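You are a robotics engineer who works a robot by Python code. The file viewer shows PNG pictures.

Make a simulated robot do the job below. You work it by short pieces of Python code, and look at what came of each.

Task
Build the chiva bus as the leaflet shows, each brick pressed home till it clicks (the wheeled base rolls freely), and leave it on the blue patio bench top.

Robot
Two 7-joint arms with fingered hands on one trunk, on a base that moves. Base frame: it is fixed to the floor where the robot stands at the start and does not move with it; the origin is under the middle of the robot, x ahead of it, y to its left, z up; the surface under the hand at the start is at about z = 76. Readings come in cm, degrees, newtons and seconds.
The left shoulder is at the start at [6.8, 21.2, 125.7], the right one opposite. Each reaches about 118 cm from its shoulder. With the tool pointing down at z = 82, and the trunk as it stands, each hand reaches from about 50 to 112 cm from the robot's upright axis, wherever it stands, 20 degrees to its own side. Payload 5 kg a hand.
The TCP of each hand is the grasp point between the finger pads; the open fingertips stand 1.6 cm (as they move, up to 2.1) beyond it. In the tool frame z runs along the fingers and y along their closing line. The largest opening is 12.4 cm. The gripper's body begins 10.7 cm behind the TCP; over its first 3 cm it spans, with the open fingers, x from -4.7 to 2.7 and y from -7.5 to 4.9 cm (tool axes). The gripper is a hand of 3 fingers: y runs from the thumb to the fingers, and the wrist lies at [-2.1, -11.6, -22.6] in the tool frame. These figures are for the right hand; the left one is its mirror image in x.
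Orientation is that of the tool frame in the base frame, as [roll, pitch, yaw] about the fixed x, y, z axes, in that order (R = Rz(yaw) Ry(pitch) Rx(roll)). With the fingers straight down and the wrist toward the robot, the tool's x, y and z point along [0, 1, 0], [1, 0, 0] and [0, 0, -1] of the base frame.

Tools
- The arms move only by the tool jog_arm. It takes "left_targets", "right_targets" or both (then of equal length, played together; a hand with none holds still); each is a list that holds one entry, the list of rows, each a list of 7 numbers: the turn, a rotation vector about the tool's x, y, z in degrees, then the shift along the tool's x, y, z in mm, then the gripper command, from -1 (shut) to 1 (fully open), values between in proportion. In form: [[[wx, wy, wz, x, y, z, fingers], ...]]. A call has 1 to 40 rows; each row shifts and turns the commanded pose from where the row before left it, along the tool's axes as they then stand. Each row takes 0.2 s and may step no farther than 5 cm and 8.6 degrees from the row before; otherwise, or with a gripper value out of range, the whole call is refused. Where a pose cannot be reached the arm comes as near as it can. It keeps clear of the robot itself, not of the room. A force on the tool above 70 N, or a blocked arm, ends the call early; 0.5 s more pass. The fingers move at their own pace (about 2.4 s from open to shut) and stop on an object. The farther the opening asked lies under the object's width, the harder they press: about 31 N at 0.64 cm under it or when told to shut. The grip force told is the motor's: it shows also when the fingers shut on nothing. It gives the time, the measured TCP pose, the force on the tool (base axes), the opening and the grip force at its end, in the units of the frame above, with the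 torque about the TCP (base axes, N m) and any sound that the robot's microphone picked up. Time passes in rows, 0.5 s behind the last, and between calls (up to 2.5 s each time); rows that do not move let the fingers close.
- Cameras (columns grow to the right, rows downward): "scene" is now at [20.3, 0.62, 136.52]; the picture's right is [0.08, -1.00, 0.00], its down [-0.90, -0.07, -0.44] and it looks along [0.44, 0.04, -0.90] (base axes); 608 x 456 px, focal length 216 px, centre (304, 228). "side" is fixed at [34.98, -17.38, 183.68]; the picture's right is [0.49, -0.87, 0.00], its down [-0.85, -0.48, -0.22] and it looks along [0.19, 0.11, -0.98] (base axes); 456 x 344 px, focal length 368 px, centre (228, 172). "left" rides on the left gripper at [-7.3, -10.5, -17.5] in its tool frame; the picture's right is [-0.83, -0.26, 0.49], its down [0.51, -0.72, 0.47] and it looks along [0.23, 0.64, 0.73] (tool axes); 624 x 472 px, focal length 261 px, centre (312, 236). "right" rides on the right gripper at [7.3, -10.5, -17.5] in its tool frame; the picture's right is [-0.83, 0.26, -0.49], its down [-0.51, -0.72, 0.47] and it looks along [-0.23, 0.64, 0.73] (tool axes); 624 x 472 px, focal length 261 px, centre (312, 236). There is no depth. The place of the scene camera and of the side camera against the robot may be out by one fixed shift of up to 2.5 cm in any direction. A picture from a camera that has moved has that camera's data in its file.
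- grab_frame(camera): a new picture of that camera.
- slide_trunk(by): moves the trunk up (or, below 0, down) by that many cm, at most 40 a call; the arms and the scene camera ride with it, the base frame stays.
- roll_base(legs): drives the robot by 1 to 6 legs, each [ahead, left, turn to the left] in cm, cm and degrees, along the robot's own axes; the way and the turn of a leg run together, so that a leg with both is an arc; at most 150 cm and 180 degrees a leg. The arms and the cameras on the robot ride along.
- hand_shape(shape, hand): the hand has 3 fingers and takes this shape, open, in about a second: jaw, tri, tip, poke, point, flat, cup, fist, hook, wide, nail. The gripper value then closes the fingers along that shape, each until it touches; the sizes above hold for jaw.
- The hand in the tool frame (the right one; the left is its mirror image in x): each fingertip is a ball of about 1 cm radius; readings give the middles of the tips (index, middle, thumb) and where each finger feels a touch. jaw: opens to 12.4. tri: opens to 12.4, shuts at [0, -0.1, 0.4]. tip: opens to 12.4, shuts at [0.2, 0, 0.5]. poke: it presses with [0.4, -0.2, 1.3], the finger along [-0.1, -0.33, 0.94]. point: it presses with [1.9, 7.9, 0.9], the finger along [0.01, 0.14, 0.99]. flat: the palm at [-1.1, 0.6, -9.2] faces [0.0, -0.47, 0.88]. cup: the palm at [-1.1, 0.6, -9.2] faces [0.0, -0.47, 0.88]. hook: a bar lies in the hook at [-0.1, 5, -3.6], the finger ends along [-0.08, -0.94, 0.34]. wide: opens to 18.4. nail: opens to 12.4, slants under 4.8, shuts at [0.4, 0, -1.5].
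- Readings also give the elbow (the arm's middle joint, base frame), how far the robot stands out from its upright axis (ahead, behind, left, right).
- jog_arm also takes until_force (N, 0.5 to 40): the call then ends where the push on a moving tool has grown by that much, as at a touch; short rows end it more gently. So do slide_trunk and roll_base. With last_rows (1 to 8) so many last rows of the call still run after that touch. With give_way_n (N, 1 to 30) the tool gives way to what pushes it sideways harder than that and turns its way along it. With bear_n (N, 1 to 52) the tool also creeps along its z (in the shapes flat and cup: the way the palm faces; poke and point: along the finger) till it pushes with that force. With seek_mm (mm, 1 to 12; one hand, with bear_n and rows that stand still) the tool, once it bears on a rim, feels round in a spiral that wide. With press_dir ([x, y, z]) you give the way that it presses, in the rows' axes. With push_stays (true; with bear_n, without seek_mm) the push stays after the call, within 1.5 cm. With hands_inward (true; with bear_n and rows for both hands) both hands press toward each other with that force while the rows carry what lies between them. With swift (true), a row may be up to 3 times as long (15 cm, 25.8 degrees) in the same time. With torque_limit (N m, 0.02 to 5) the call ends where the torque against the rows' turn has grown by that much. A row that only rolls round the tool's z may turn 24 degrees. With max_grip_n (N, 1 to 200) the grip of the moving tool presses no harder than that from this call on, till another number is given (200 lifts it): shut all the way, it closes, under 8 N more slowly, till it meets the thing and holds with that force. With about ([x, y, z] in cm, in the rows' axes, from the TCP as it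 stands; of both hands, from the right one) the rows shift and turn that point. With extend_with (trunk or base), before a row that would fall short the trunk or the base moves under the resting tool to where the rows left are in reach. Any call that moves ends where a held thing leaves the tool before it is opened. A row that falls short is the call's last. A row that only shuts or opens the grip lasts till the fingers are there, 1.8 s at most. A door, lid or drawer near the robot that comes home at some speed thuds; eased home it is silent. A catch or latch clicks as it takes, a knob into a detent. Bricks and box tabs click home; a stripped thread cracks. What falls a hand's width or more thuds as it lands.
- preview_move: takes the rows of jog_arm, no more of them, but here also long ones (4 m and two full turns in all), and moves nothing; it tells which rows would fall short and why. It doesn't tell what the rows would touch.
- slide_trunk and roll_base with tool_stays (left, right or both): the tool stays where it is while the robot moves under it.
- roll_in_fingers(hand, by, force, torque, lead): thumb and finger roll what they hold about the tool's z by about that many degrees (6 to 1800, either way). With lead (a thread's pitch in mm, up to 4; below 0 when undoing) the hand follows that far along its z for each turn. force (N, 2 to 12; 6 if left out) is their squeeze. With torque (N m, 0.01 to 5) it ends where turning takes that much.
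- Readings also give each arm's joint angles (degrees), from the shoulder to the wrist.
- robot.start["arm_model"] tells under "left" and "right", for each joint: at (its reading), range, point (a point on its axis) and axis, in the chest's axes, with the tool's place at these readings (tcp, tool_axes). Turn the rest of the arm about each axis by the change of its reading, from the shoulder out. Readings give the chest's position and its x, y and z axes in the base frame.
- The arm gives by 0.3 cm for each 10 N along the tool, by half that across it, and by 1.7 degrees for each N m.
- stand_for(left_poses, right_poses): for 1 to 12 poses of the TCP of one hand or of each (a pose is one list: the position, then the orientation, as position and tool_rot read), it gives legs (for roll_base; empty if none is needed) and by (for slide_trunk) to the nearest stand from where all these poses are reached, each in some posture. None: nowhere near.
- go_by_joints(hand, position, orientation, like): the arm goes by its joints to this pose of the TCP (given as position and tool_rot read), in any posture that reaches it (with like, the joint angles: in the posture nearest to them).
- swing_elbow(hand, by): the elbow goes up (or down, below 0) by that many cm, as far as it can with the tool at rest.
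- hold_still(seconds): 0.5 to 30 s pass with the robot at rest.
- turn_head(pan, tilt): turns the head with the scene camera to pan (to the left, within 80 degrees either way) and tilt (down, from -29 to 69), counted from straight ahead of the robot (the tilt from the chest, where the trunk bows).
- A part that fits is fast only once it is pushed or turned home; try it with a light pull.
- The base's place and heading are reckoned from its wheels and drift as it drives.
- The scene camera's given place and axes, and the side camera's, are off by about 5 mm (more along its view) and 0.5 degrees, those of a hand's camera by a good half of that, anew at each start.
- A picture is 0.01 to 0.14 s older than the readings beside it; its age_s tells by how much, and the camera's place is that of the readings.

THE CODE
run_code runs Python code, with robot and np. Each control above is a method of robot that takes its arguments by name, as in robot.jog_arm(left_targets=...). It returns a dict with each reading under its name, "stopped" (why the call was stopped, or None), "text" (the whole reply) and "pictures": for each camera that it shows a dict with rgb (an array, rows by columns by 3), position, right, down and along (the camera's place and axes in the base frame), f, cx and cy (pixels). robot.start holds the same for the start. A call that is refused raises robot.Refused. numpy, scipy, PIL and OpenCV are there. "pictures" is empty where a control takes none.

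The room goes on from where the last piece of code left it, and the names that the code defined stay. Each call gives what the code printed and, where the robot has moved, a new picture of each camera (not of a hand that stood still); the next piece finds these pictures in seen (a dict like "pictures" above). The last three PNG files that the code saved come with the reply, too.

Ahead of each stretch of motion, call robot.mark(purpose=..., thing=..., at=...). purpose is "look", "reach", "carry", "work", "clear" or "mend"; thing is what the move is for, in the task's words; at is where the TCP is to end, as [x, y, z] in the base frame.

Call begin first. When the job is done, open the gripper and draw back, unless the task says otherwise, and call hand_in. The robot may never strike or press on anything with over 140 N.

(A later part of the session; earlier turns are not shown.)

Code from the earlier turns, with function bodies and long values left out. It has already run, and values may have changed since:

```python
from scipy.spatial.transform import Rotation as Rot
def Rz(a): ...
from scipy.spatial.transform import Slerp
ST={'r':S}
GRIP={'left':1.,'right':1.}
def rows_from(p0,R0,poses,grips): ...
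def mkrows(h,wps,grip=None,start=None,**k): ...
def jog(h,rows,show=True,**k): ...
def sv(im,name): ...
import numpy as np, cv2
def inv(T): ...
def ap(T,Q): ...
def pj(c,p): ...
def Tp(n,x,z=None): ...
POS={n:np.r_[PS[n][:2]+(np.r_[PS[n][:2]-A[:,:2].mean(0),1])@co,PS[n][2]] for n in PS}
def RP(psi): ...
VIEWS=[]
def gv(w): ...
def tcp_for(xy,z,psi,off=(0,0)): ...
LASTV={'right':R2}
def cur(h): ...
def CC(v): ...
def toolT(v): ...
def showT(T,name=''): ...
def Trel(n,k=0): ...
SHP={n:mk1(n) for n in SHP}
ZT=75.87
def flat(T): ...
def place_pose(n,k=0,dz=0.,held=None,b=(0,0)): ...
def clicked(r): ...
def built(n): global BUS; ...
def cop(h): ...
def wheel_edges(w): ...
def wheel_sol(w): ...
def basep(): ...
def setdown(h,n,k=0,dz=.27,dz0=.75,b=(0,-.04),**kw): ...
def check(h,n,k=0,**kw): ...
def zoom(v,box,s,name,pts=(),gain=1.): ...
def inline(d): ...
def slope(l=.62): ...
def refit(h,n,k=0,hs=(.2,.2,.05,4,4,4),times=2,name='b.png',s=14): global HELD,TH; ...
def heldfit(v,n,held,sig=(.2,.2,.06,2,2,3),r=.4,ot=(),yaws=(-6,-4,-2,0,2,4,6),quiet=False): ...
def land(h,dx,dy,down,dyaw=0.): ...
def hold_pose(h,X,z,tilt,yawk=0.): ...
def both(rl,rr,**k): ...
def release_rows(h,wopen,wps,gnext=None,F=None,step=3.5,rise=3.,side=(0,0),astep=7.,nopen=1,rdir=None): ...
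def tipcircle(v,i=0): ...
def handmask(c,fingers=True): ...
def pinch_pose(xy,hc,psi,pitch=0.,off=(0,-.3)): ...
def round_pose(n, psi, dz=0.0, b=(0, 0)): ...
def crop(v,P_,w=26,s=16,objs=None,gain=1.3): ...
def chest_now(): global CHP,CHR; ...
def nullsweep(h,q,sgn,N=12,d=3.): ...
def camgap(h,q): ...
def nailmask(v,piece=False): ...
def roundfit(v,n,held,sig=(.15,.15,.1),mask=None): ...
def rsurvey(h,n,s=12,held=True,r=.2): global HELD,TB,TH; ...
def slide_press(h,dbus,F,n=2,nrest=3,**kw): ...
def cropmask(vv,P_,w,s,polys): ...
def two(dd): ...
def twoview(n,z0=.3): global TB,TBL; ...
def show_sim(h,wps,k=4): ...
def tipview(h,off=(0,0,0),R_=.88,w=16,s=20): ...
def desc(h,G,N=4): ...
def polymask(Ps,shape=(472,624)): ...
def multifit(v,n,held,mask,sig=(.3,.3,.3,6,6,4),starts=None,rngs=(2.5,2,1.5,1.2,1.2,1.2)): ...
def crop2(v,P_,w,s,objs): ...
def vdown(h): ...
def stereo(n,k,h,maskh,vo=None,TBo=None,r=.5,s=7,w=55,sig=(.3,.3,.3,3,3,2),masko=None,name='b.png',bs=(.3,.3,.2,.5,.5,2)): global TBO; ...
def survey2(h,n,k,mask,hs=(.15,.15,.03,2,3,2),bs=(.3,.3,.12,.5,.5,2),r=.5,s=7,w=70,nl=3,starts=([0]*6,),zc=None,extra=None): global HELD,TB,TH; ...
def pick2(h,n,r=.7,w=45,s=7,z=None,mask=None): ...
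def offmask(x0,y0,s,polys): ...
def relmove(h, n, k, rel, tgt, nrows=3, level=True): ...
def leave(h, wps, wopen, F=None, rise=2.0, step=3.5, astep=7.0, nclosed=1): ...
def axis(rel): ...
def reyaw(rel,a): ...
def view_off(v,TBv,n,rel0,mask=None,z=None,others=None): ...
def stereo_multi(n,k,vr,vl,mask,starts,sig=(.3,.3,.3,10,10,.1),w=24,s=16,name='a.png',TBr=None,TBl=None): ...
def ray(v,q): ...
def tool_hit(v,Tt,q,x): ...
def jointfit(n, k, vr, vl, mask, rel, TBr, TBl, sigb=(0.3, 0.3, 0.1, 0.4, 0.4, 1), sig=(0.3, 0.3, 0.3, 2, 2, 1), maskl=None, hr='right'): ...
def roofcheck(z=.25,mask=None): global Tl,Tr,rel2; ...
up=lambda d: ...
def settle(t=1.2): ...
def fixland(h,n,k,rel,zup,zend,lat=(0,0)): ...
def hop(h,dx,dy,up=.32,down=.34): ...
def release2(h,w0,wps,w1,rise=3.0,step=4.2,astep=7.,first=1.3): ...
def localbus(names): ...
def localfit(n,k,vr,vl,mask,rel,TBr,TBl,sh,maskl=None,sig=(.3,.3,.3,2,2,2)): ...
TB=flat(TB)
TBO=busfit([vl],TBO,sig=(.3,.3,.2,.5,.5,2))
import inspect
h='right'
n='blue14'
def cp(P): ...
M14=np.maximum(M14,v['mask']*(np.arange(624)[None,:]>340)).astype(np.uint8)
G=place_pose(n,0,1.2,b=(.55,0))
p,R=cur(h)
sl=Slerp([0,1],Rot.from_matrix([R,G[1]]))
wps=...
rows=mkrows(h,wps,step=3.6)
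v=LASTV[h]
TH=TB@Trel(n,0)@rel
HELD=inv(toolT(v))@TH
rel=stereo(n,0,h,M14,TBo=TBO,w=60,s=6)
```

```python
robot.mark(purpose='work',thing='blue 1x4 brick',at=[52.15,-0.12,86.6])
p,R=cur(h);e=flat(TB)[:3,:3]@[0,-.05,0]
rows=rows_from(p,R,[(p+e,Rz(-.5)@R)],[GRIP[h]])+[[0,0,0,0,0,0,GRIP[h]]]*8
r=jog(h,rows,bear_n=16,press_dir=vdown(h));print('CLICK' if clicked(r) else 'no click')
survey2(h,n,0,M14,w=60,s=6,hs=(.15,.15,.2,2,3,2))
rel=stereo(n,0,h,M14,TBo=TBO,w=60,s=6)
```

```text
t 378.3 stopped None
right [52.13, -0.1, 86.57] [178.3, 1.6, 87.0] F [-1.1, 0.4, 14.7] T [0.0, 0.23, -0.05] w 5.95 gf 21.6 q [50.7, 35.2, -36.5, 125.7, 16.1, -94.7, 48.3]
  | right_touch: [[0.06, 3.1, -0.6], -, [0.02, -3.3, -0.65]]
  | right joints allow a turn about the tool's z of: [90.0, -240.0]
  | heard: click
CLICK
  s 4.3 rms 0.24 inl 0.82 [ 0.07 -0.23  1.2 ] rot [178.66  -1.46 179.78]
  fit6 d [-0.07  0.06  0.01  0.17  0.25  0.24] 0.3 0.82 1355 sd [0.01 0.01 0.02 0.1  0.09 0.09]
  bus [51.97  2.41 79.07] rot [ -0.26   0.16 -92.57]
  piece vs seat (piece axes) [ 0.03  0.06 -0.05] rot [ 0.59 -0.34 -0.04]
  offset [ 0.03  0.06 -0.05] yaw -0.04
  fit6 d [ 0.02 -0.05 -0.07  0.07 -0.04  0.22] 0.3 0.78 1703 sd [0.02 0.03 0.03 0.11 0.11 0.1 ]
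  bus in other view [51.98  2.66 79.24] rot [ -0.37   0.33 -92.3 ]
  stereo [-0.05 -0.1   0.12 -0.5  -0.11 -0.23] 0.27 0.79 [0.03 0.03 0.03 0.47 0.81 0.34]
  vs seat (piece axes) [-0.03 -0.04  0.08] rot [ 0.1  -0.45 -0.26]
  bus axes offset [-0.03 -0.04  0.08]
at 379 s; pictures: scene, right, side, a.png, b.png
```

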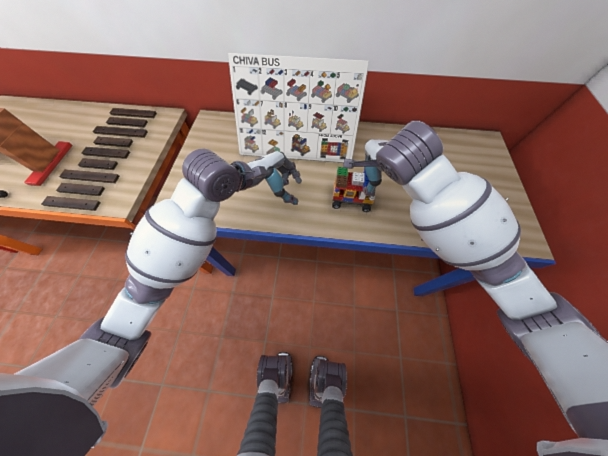

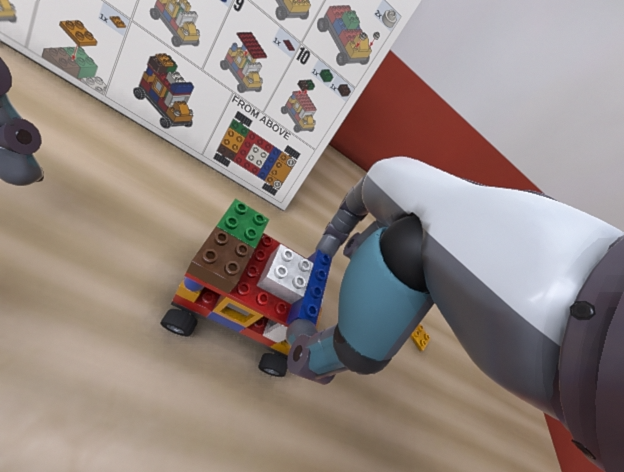

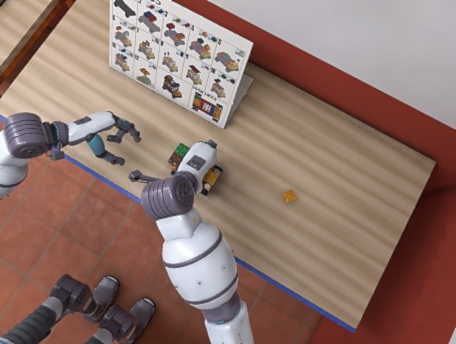

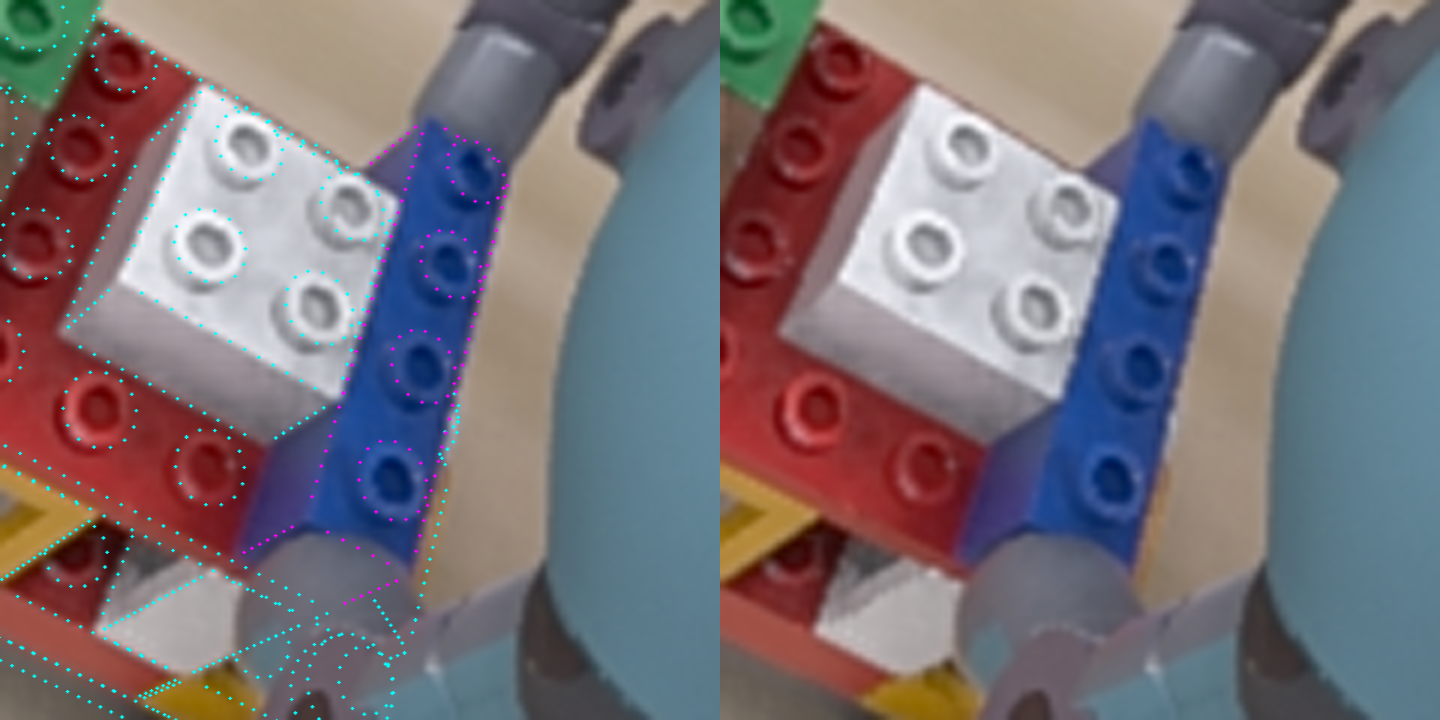

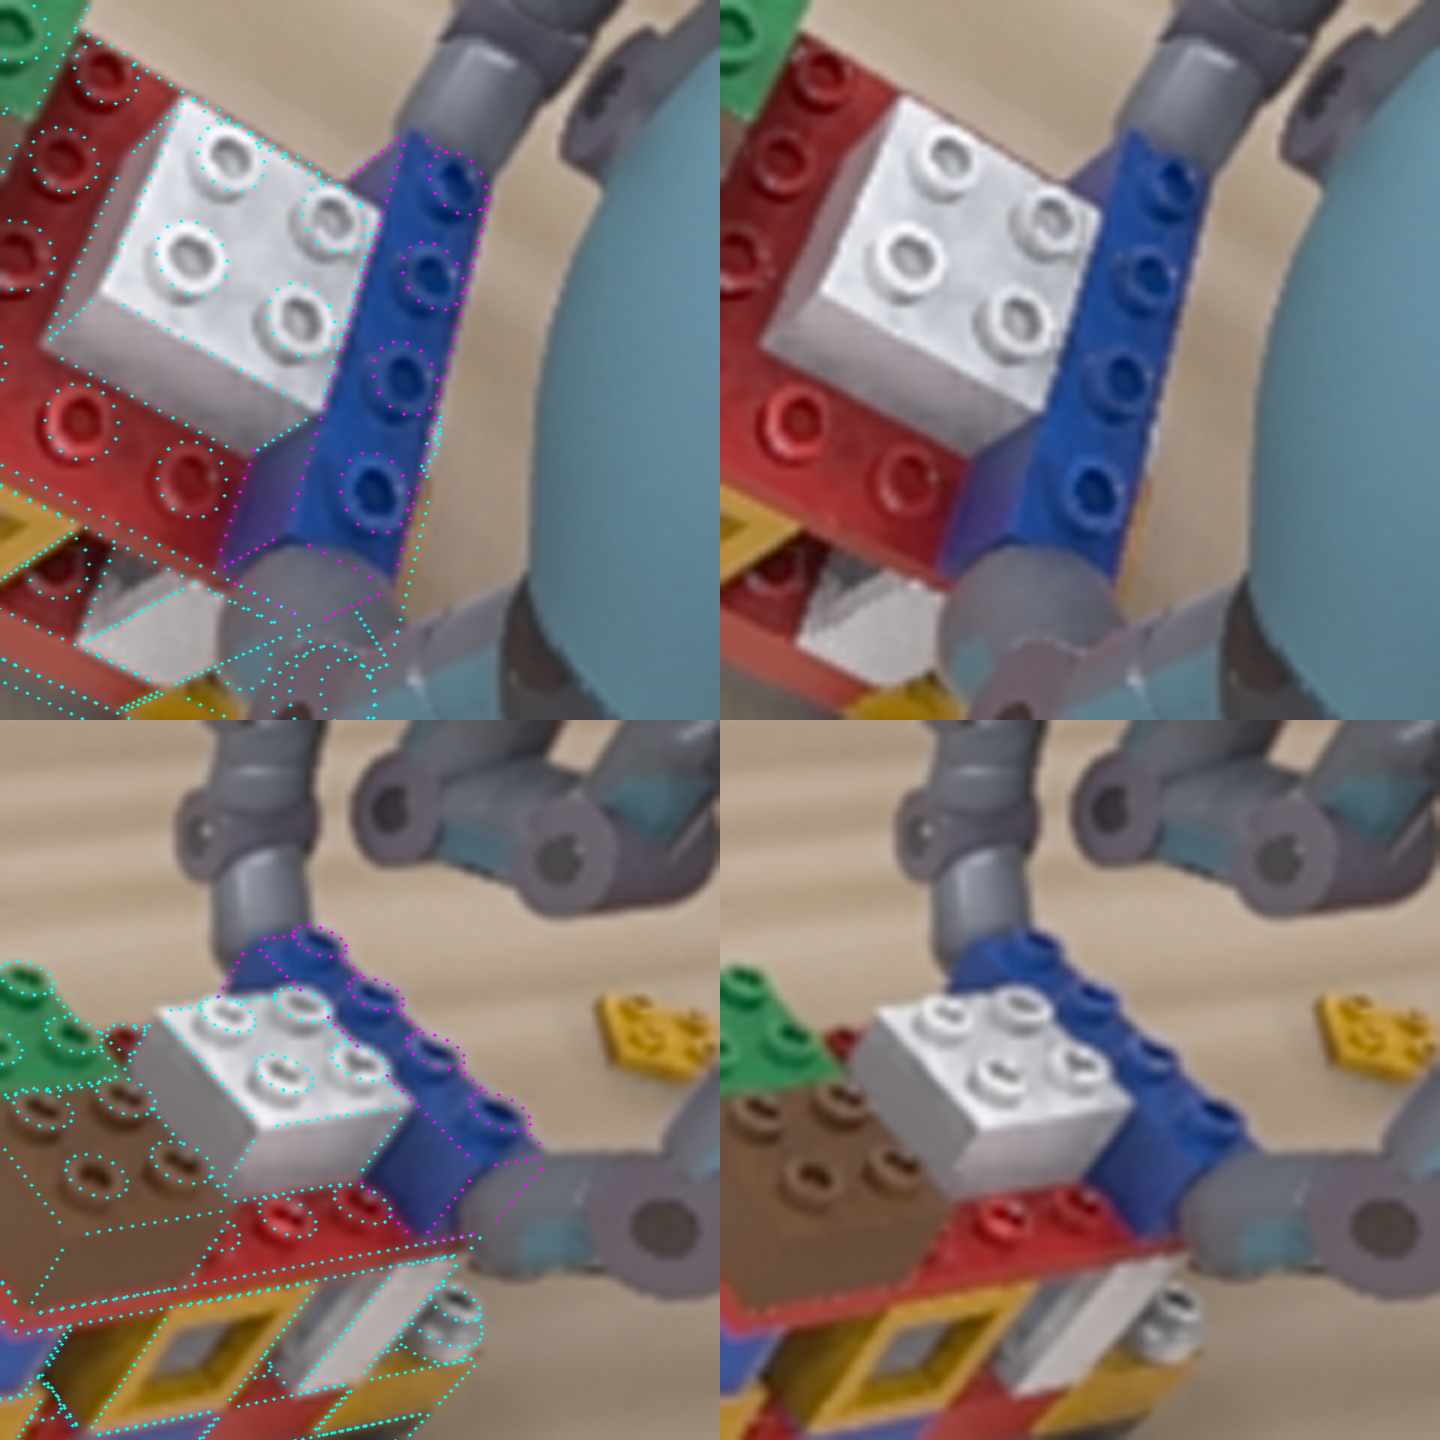

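```python
built('blue14');n='yplate';print(SHP[n].dim)
G=tcp_for(POS[n][:2],78.6,POS[n][2],off=(.3,-.25));p,R=cur(h)
wps=[(p+[1.2,-4.5,4.6],RP(-8)),(G[0]+[-1.0,3.5,4.5],RP(-33)),(G[0]+[0,0,1.2],G[1]),G]
rows=release2(h,6.9,wps,2.15,rise=3.4,step=3.6)
print(len(rows),robot.preview_move(right_targets=[rows])['text'][:400])
robot.mark(purpose='clear',thing='blue 1x4 brick',at=[float(a) for a in p+[0,0,3.4]])
robot.mark(purpose='reach',thing='yellow 2x2 plate',at=[float(a) for a in G[0]])
r=jog(h,rows);settle(.8)
print([l for l in ST['r']['text'].split('\n') if 'right_fingertips' in l or 'right_gripper_w' in l])
sv(pick2(h,n,w=55,s=6),'a.png')
```

```text
(3.2, 3.2, 0.53)
14 every row is in reach
right fingertips at the last pose, as now bent (base frame): [[62.2, -27.4, 78.9], [58.2, -26.0, 85.4], [56.0, -22.9, 78.9]]
t 382.6 stopped None
right [59.3, -25.27, 78.12] [-180.0, 0.5, 53.0] F [-0.1, 0.3, -0.4] T [-0.03, 0.02, 0.01] w 2.21 gf 0.1 q [43.1, 42.0, -21.3, 106.4, 13.5, -87.3, 61.0]
  | right joints allow a turn about the tool's z of: [40.0, -230.0]
settled [59.29, -25.27, 78.12] [179.9, 0.5, 53.0] [47.12, 20.43, 86.19]
['right_gripper_width: 2.21', 'right_fingertips: [[0.46, 2.05, -1.53], [-1.27, -0.45, -5.74], [0.35, -2.25, -1.71]]']
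  yplate [ 59.36 -24.8  -36.67] 0.25 0.87 143
  in tool [ 0.56 -0.25  2.3 ] rot [-179.52   -0.09   89.81]
at 383 s; pictures: scene, right, side, a.png
```

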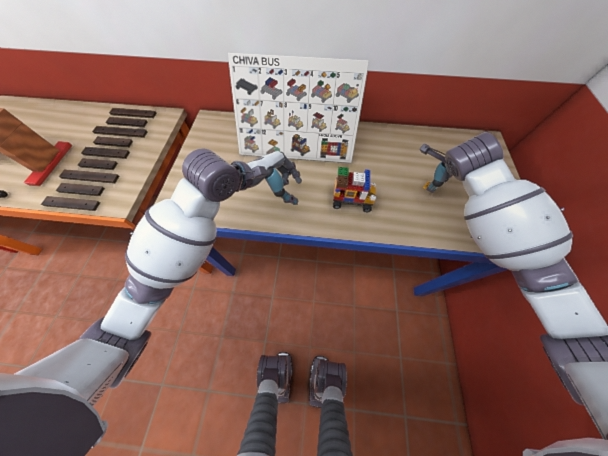

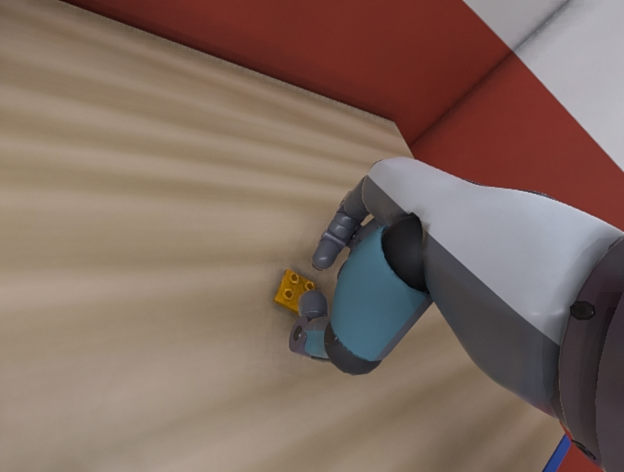

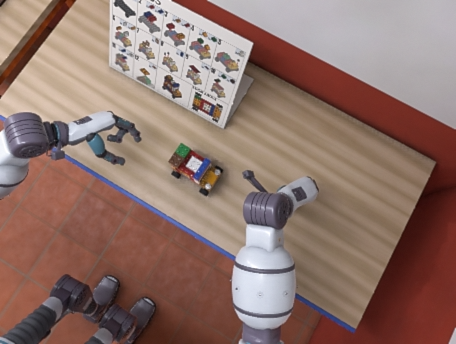

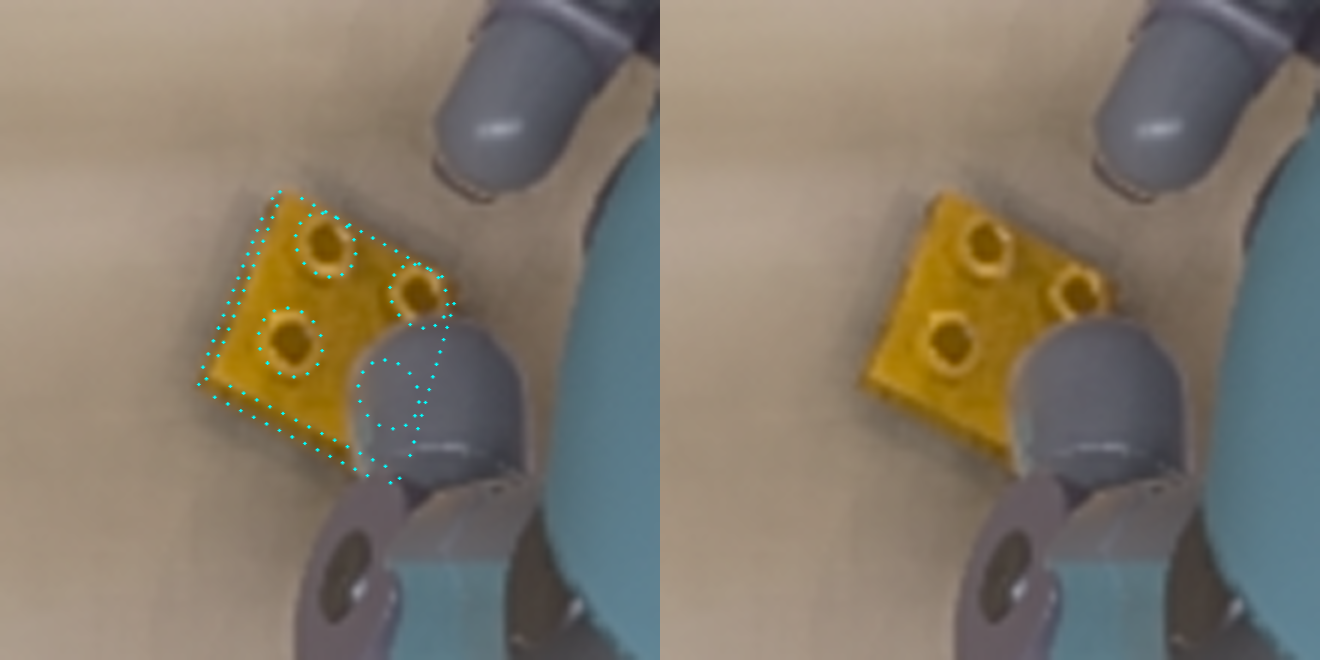

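```python
v=LASTV[h];c=CC(v)
T=Tp(n,POS[n],ZT);q=pj(c,ap(T,[0,0,SHP[n].dim[2]/2]));box=(int(q[0]-55),int(q[1]-55))
def bp_tool(px,zt):
    d=np.array(c['along'])+np.array(c['right'])*(px[0]-c['cx'])/c['f']+np.array(c['down'])*(px[1]-c['cy'])/c['f']
    Ti=inv(toolT(v));o=ap(Ti,np.array(c['position']));d=Ti[:3,:3]@d
    return o+d*(zt-o[2])/d[2]
print(type(c),c.keys() if hasattr(c,'keys') else None)
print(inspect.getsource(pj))
for P in[(434,160),(440,178),(462,192),(485,202),(495,195)]:
    px=((P[0]+.5)/6-.5+box[0],(P[1]+.5)/6-.5+box[1]);print(P,np.round(px,1),bp_tool(px,-.47))
sv(zoom(v,(300,240,345,290),18,None,gain=1.4),'a.png')
```

```text
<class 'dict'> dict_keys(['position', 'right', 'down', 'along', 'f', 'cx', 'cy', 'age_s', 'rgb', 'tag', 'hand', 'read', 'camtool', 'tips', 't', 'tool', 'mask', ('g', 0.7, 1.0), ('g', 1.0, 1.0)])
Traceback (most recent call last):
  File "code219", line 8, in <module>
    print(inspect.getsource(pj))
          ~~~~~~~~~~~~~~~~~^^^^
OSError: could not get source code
at 383 s; pictures: none, as the robot has not moved
```

```python
for P in[(434,160),(440,178),(462,192),(485,202),(495,195)]:
    px=((P[0]+.5)/6-.5+box[0],(P[1]+.5)/6-.5+box[1]);print(P,np.round(px,1),bp_tool(px,-.47))
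for P in [(.46,2.05,-1.53),(.35,-2.25,-1.71)]:
    q=pj(c,ap(toolT(v),P));print(P,q,(q-np.array(box)+.5)*6)
sv(zoom(v,(300,240,345,290),18,None,gain=1.4),'a.png')
```

```text
(434, 160) [311.9 263.2] [ 0.9   1.51 -0.47]
(440, 178) [312.9 266.2] [ 0.73  1.29 -0.47]
(462, 192) [316.6 268.6] [ 0.36  1.27 -0.47]
(485, 202) [320.4 270.2] [-0.02  1.32 -0.47]
(495, 195) [322.1 269.1] [-0.13  1.51 -0.47]
(0.46, 2.05, -1.53) [324.37 255.5 ] [509.22 113.99]
(0.35, -2.25, -1.71) [313.14 301.89] [441.86 392.35]
at 383 s; pictures: a.png
```

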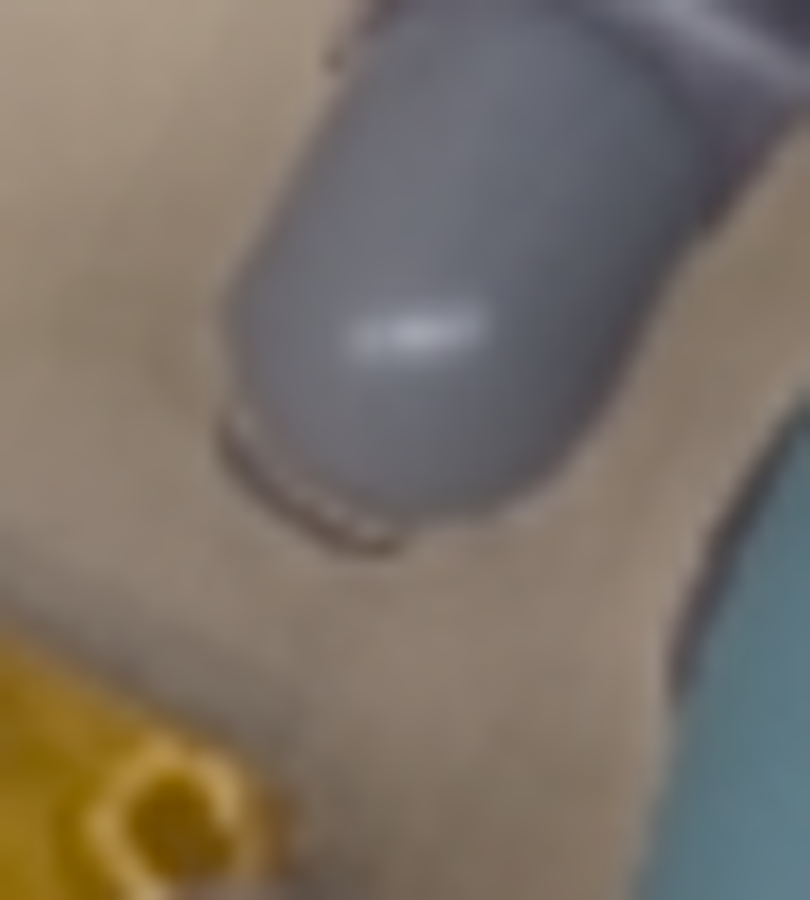

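```python
G=tcp_for(POS[n][:2],76.5,POS[n][2],off=(.31,-.22))
rows=desc(h,G,3)
for rw in rows: rw[6]=gv(1.84)
r=jog(h,rows,until_force=3)
print([l for l in ST['r']['text'].split('\n') if 'right_fingertips' in l or 'right_gripper_w' in l])
sv(pick2(h,n,w=40,s=9,r=.5),'a.png')
```

```text
t 384.5 stopped None
right [59.52, -25.23, 76.56] [-179.7, 0.0, 53.0] F [-0.3, -1.0, -0.2] T [0.03, 0.0, 0.01] w 1.67 gf 0.0 q [42.5, 41.3, -21.5, 105.1, 12.9, -85.7, 61.2]
  | right joints allow a turn about the tool's z of: [50.0, -230.0]
['right_gripper_width: 1.67', 'right_fingertips: [[0.49, 1.87, -1.39], [-1.27, -0.45, -5.74], [0.35, -1.91, -1.71]]']
  yplate [ 59.34 -24.71 -37.58] 0.27 0.81 127
  in tool [ 0.35 -0.4   0.71] rot [-179.96    0.29   90.71]
at 384 s; pictures: scene, right, side, a.png
```

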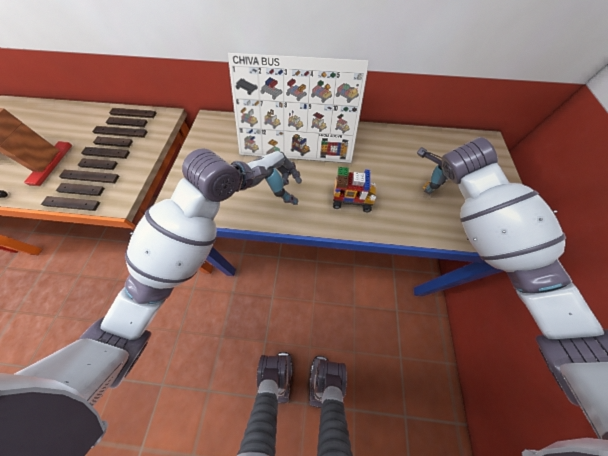

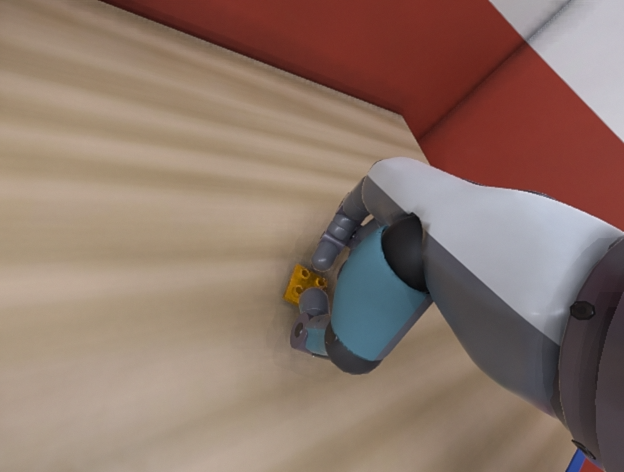

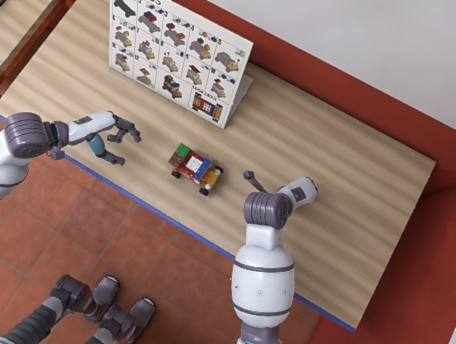

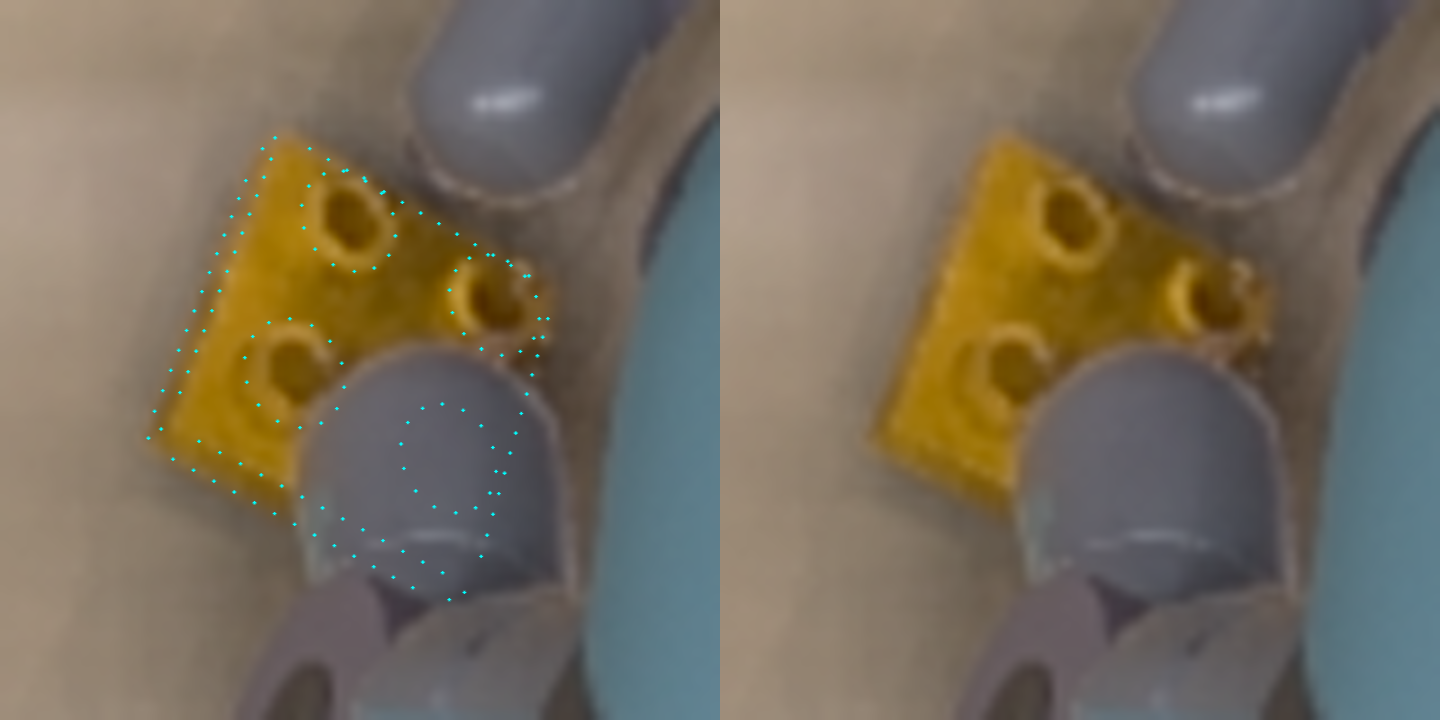

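```python
settle(.6)
print([l for l in ST['r']['text'].split('\n') if 'right_fingertips' in l or 'right_gripper_w' in l])
im=pick2(h,n,w=40,s=9,r=.5);v=LASTV[h];c=CC(v)
sv(np.hstack([zoom(v,(295,245,345,315),13,None,gain=1.6),zoom(VIEWS[-2] if False else v,(275,245,345,315),13,None,gain=1.3)]),'a.png')
```

```text
settled [59.52, -25.21, 76.57] [-179.7, 0.0, 53.0] [47.12, 20.43, 86.19]
['right_gripper_width: 1.67', 'right_fingertips: [[0.49, 1.87, -1.39], [-1.27, -0.45, -5.74], [0.35, -1.91, -1.71]]']
  yplate [ 59.36 -24.72 -36.34] 0.26 0.84 127
  in tool [ 0.33 -0.36  0.71] rot [-179.97    0.28   89.47]
at 385 s; pictures: scene, side, a.png
```

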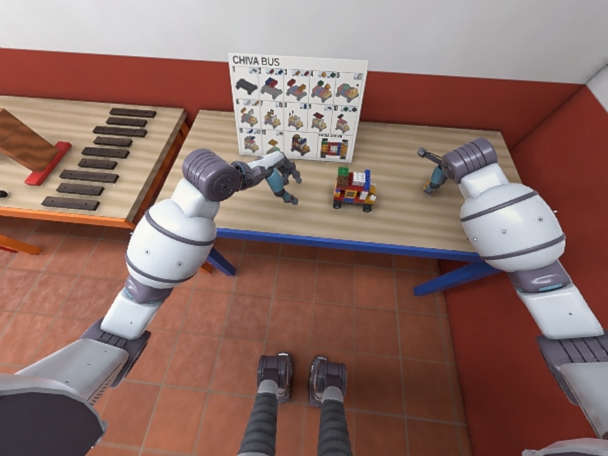

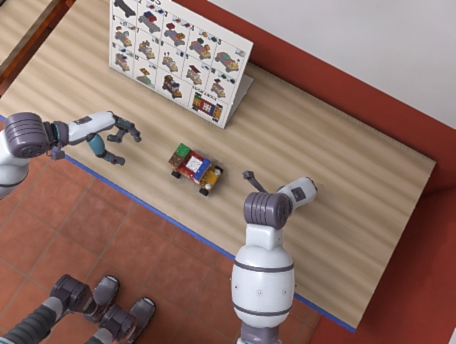

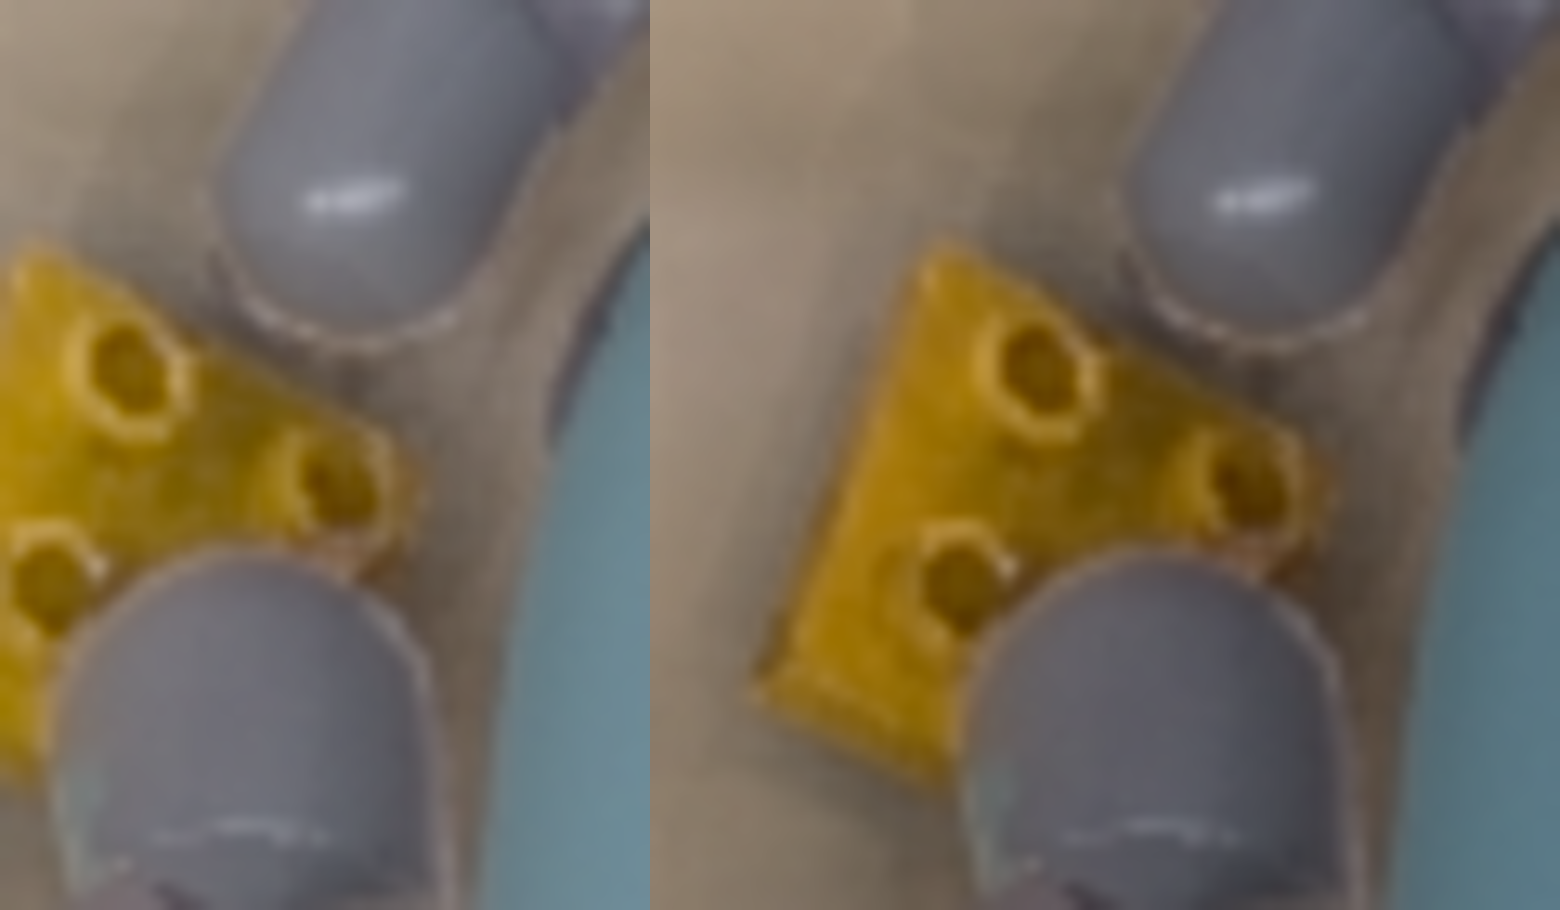

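```python
g=gv(2.145)
r=jog(h,[[0,0,0,.2,-1.6,0,g],[0,0,0,0,0,0,g],[0,0,0,0,0,1.0,g]],until_force=3)
print([l for l in ST['r']['text'].split('\n') if 'right_fingertips' in l or 'right_gripper_w' in l])
im=pick2(h,n,w=40,s=9,r=.5);v=LASTV[h];c=CC(v)
sv(np.hstack([zoom(v,(295,245,345,315),13,None,gain=1.6),zoom(v,(275,245,345,315),13,None,gain=1.3)]),'a.png')
```

```text
t 385.9 stopped None
right [59.43, -25.17, 76.43] [-179.7, 0.0, 53.0] F [0.0, 0.4, -0.7] T [0.03, -0.02, -0.03] w 2.11 gf 0.1 q [42.4, 41.3, -21.5, 105.2, 12.8, -85.7, 61.3]
  | right joints allow a turn about the tool's z of: [50.0, -230.0]
['right_gripper_width: 2.11', 'right_fingertips: [[0.44, 2.12, -1.38], [-1.27, -0.45, -5.74], [0.31, -2.19, -1.68]]']
  yplate [ 59.39 -24.7  -36.19] 0.3 0.79 126
  in tool [ 0.34 -0.24  0.57] rot [-179.94    0.3    89.28]
at 386 s; pictures: scene, right, side, a.png
```

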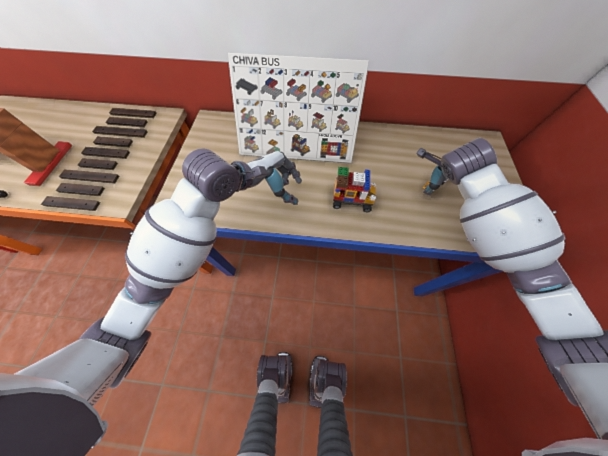

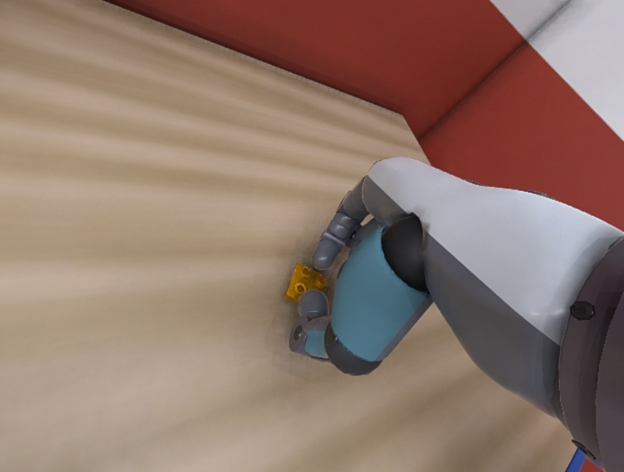

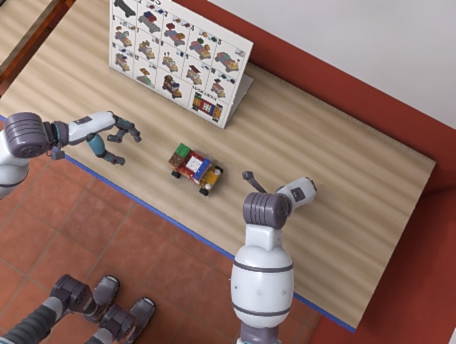

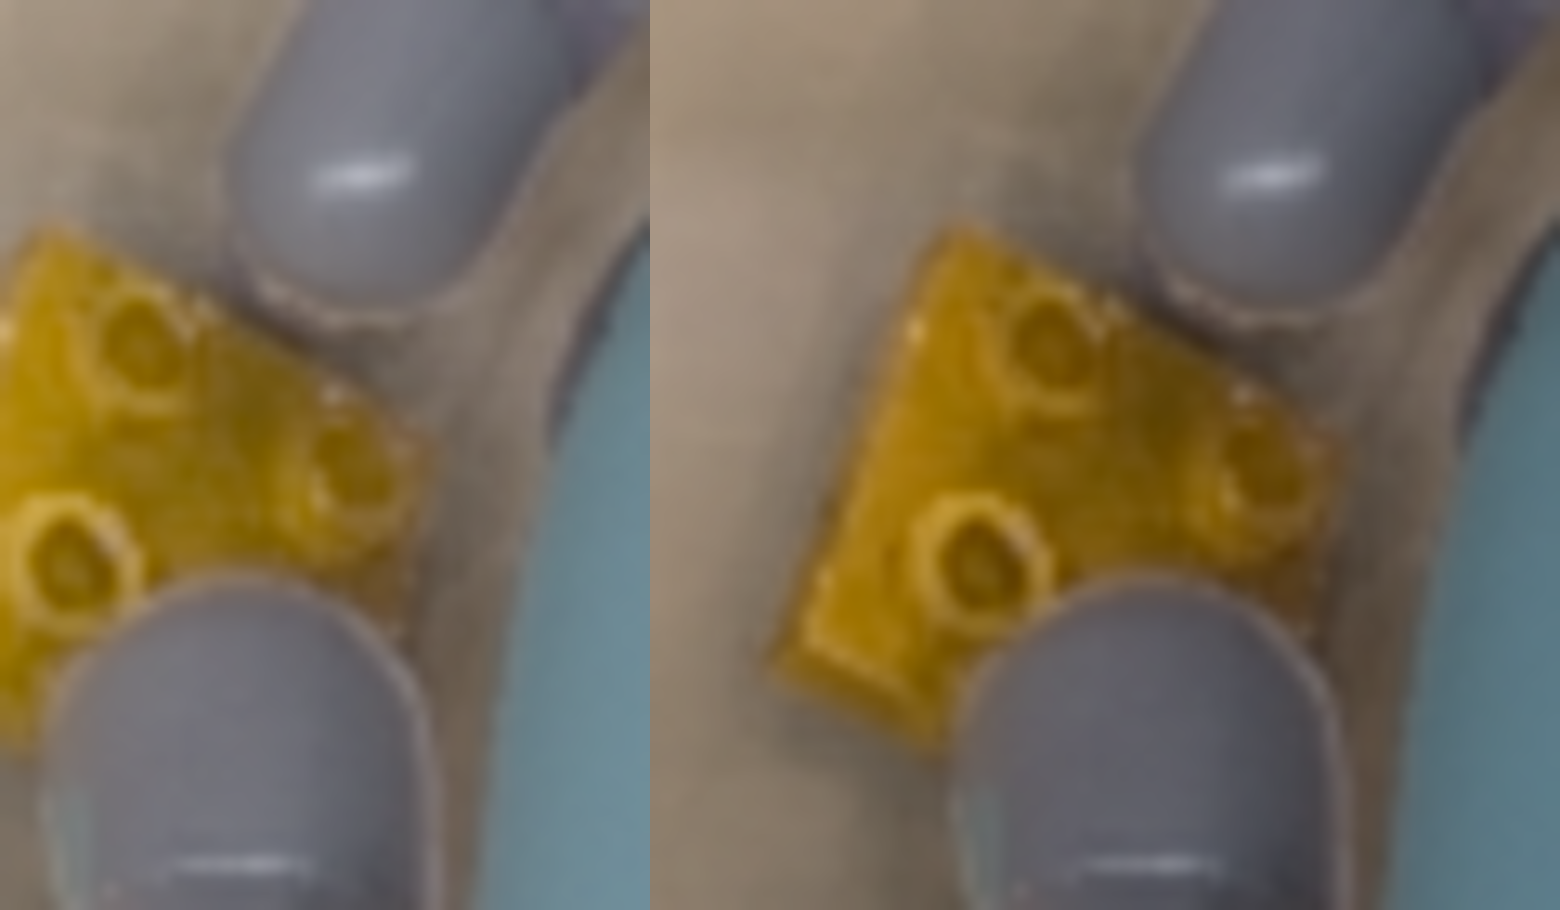

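```python
r=jog(h,[[0,0,0,.2,-1.1,0,g]]+[[0,0,0,0,0,0,g]]*4,bear_n=3.5)
print([l for l in ST['r']['text'].split('\n') if 'right_fingertips' in l or 'right_gripper_w' in l or 'right_mean' in l])
im=pick2(h,n,w=40,s=9,r=.5);v=LASTV[h];c=CC(v)
sv(np.hstack([zoom(v,(295,245,345,315),13,None,gain=1.6),zoom(v,(275,245,345,315),13,None,gain=1.3)]),'a.png')
```

```text
t 387.3 stopped None
right [59.23, -25.01, 76.13] [-179.8, -0.1, 53.0] F [1.0, -0.5, 3.3] T [-0.05, -0.06, -0.03] w 2.24 gf 0.0 q [42.0, 41.1, -21.6, 105.1, 12.5, -85.3, 61.5]
  | right_touch: [[1.04, 1.52, -0.47], -, -]
  | right joints allow a turn about the tool's z of: [50.0, -230.0]
['right_mean force: [0.33, -0.38, 1.71]', 'right_gripper_width: 2.24', 'right_fingertips: [[0.54, 1.81, -1.48], [-1.27, -0.45, -5.74], [0.31, -2.19, -1.68]]']
  yplate [ 59.36 -24.69 -37.91] 0.31 0.73 105
  in tool [ 0.31 -0.16  0.17] rot [179.96   0.15  91.03]
at 387 s; pictures: scene, right, side, a.png
```

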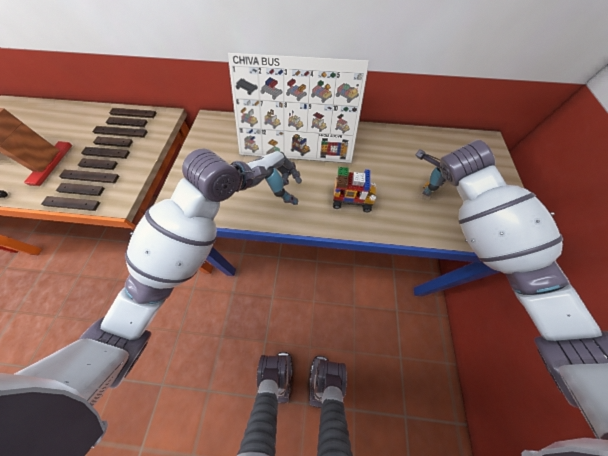

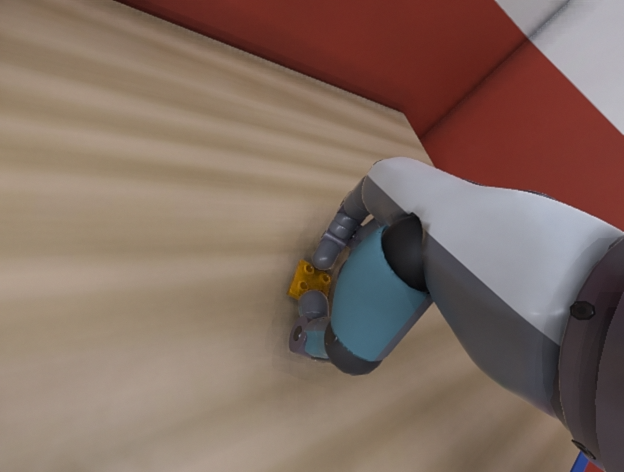

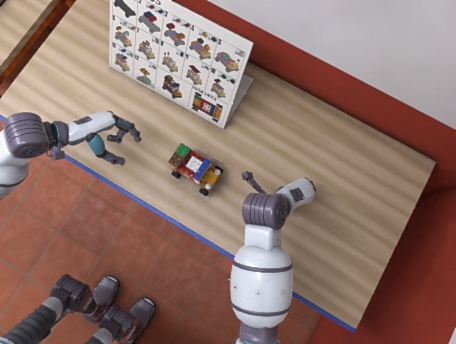

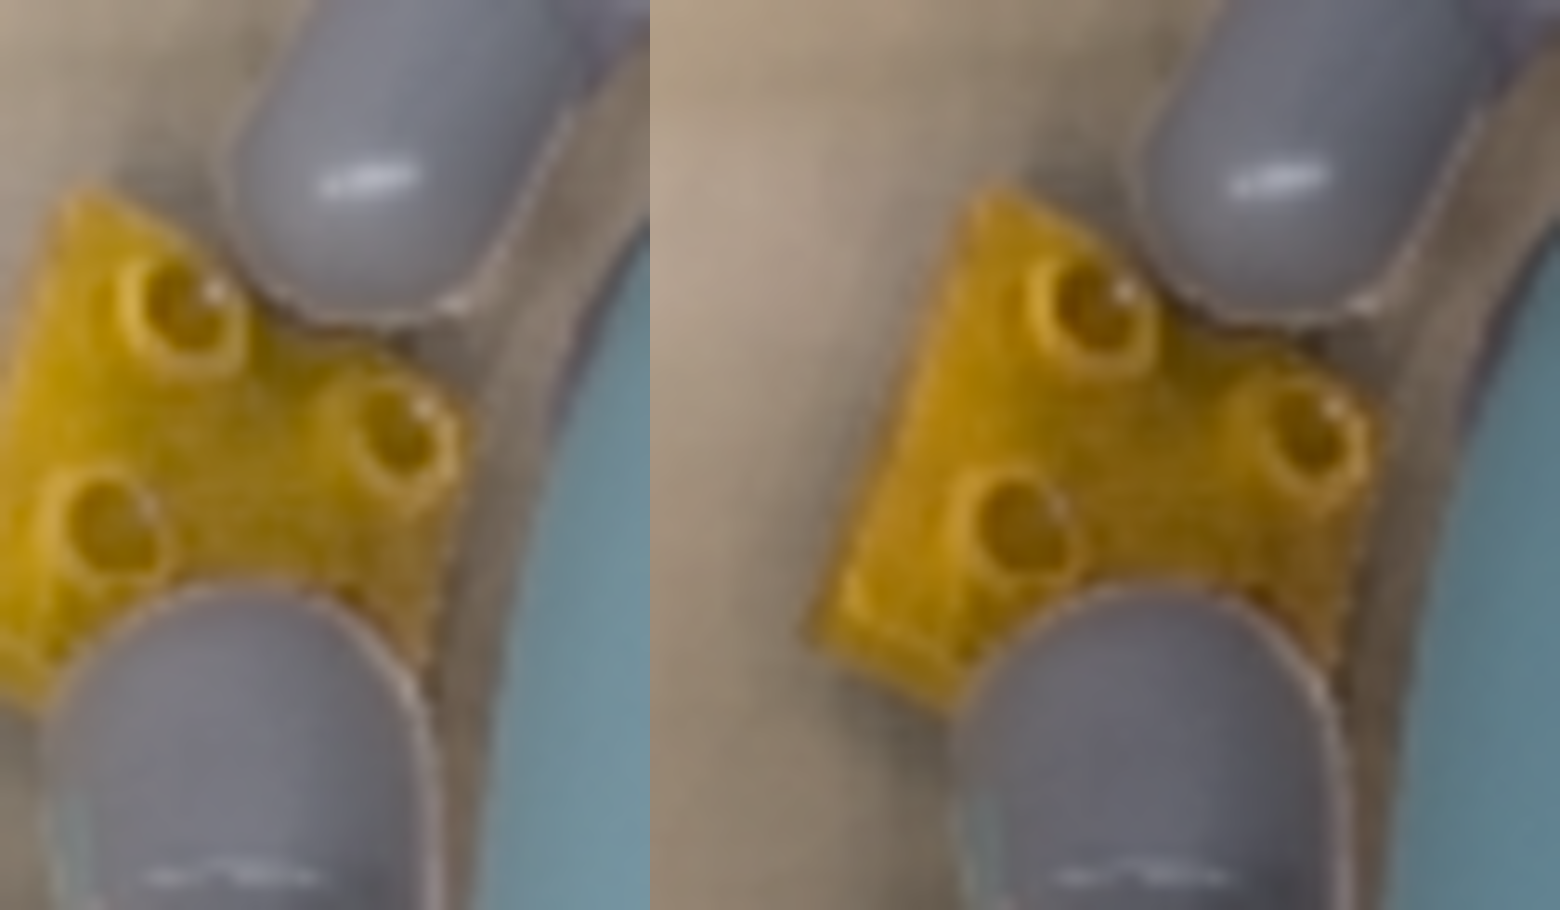

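```python
g=gv(0.6)
r=jog(h,[[0,0,0,0,0,0,g]]*3,bear_n=4.5,max_grip_n=7)
print([l for l in ST['r']['text'].split('\n') if 'right_fingertips' in l or 'right_gripper_w' in l or 'right_mean' in l])
im=pick2(h,n,w=40,s=9,r=.5);v=LASTV[h];c=CC(v)
sv(np.hstack([zoom(v,(295,245,345,315),13,None,gain=1.6),zoom(v,(275,245,345,315),13,None,gain=1.3)]),'a.png')
```

```text
t 388.8 stopped None
right [59.24, -24.98, 76.09] [-179.8, -0.1, 53.0] F [-0.5, 0.8, 4.2] T [0.0, -0.06, -0.03] w 1.86 gf 7.4 q [42.1, 41.1, -21.6, 105.0, 12.5, -85.2, 61.5]
  | right_touch: [[0.71, 1.23, -0.6], -, [0.72, -1.28, -0.73]]
  | right joints allow a turn about the tool's z of: [50.0, -230.0]
['right_mean force: [0.38, 0.12, 3.47]', 'right_gripper_width: 1.86', 'right_fingertips: [[0.44, 1.78, -1.47], [-1.22, -0.45, -6.65], [0.31, -1.88, -1.63]]']
  yplate [ 59.28 -24.73 -36.31] 0.28 0.86 90
  in tool [ 0.21 -0.2   0.13] rot [179.94   0.17  89.43]
at 389 s; pictures: scene, right, side, a.png
```

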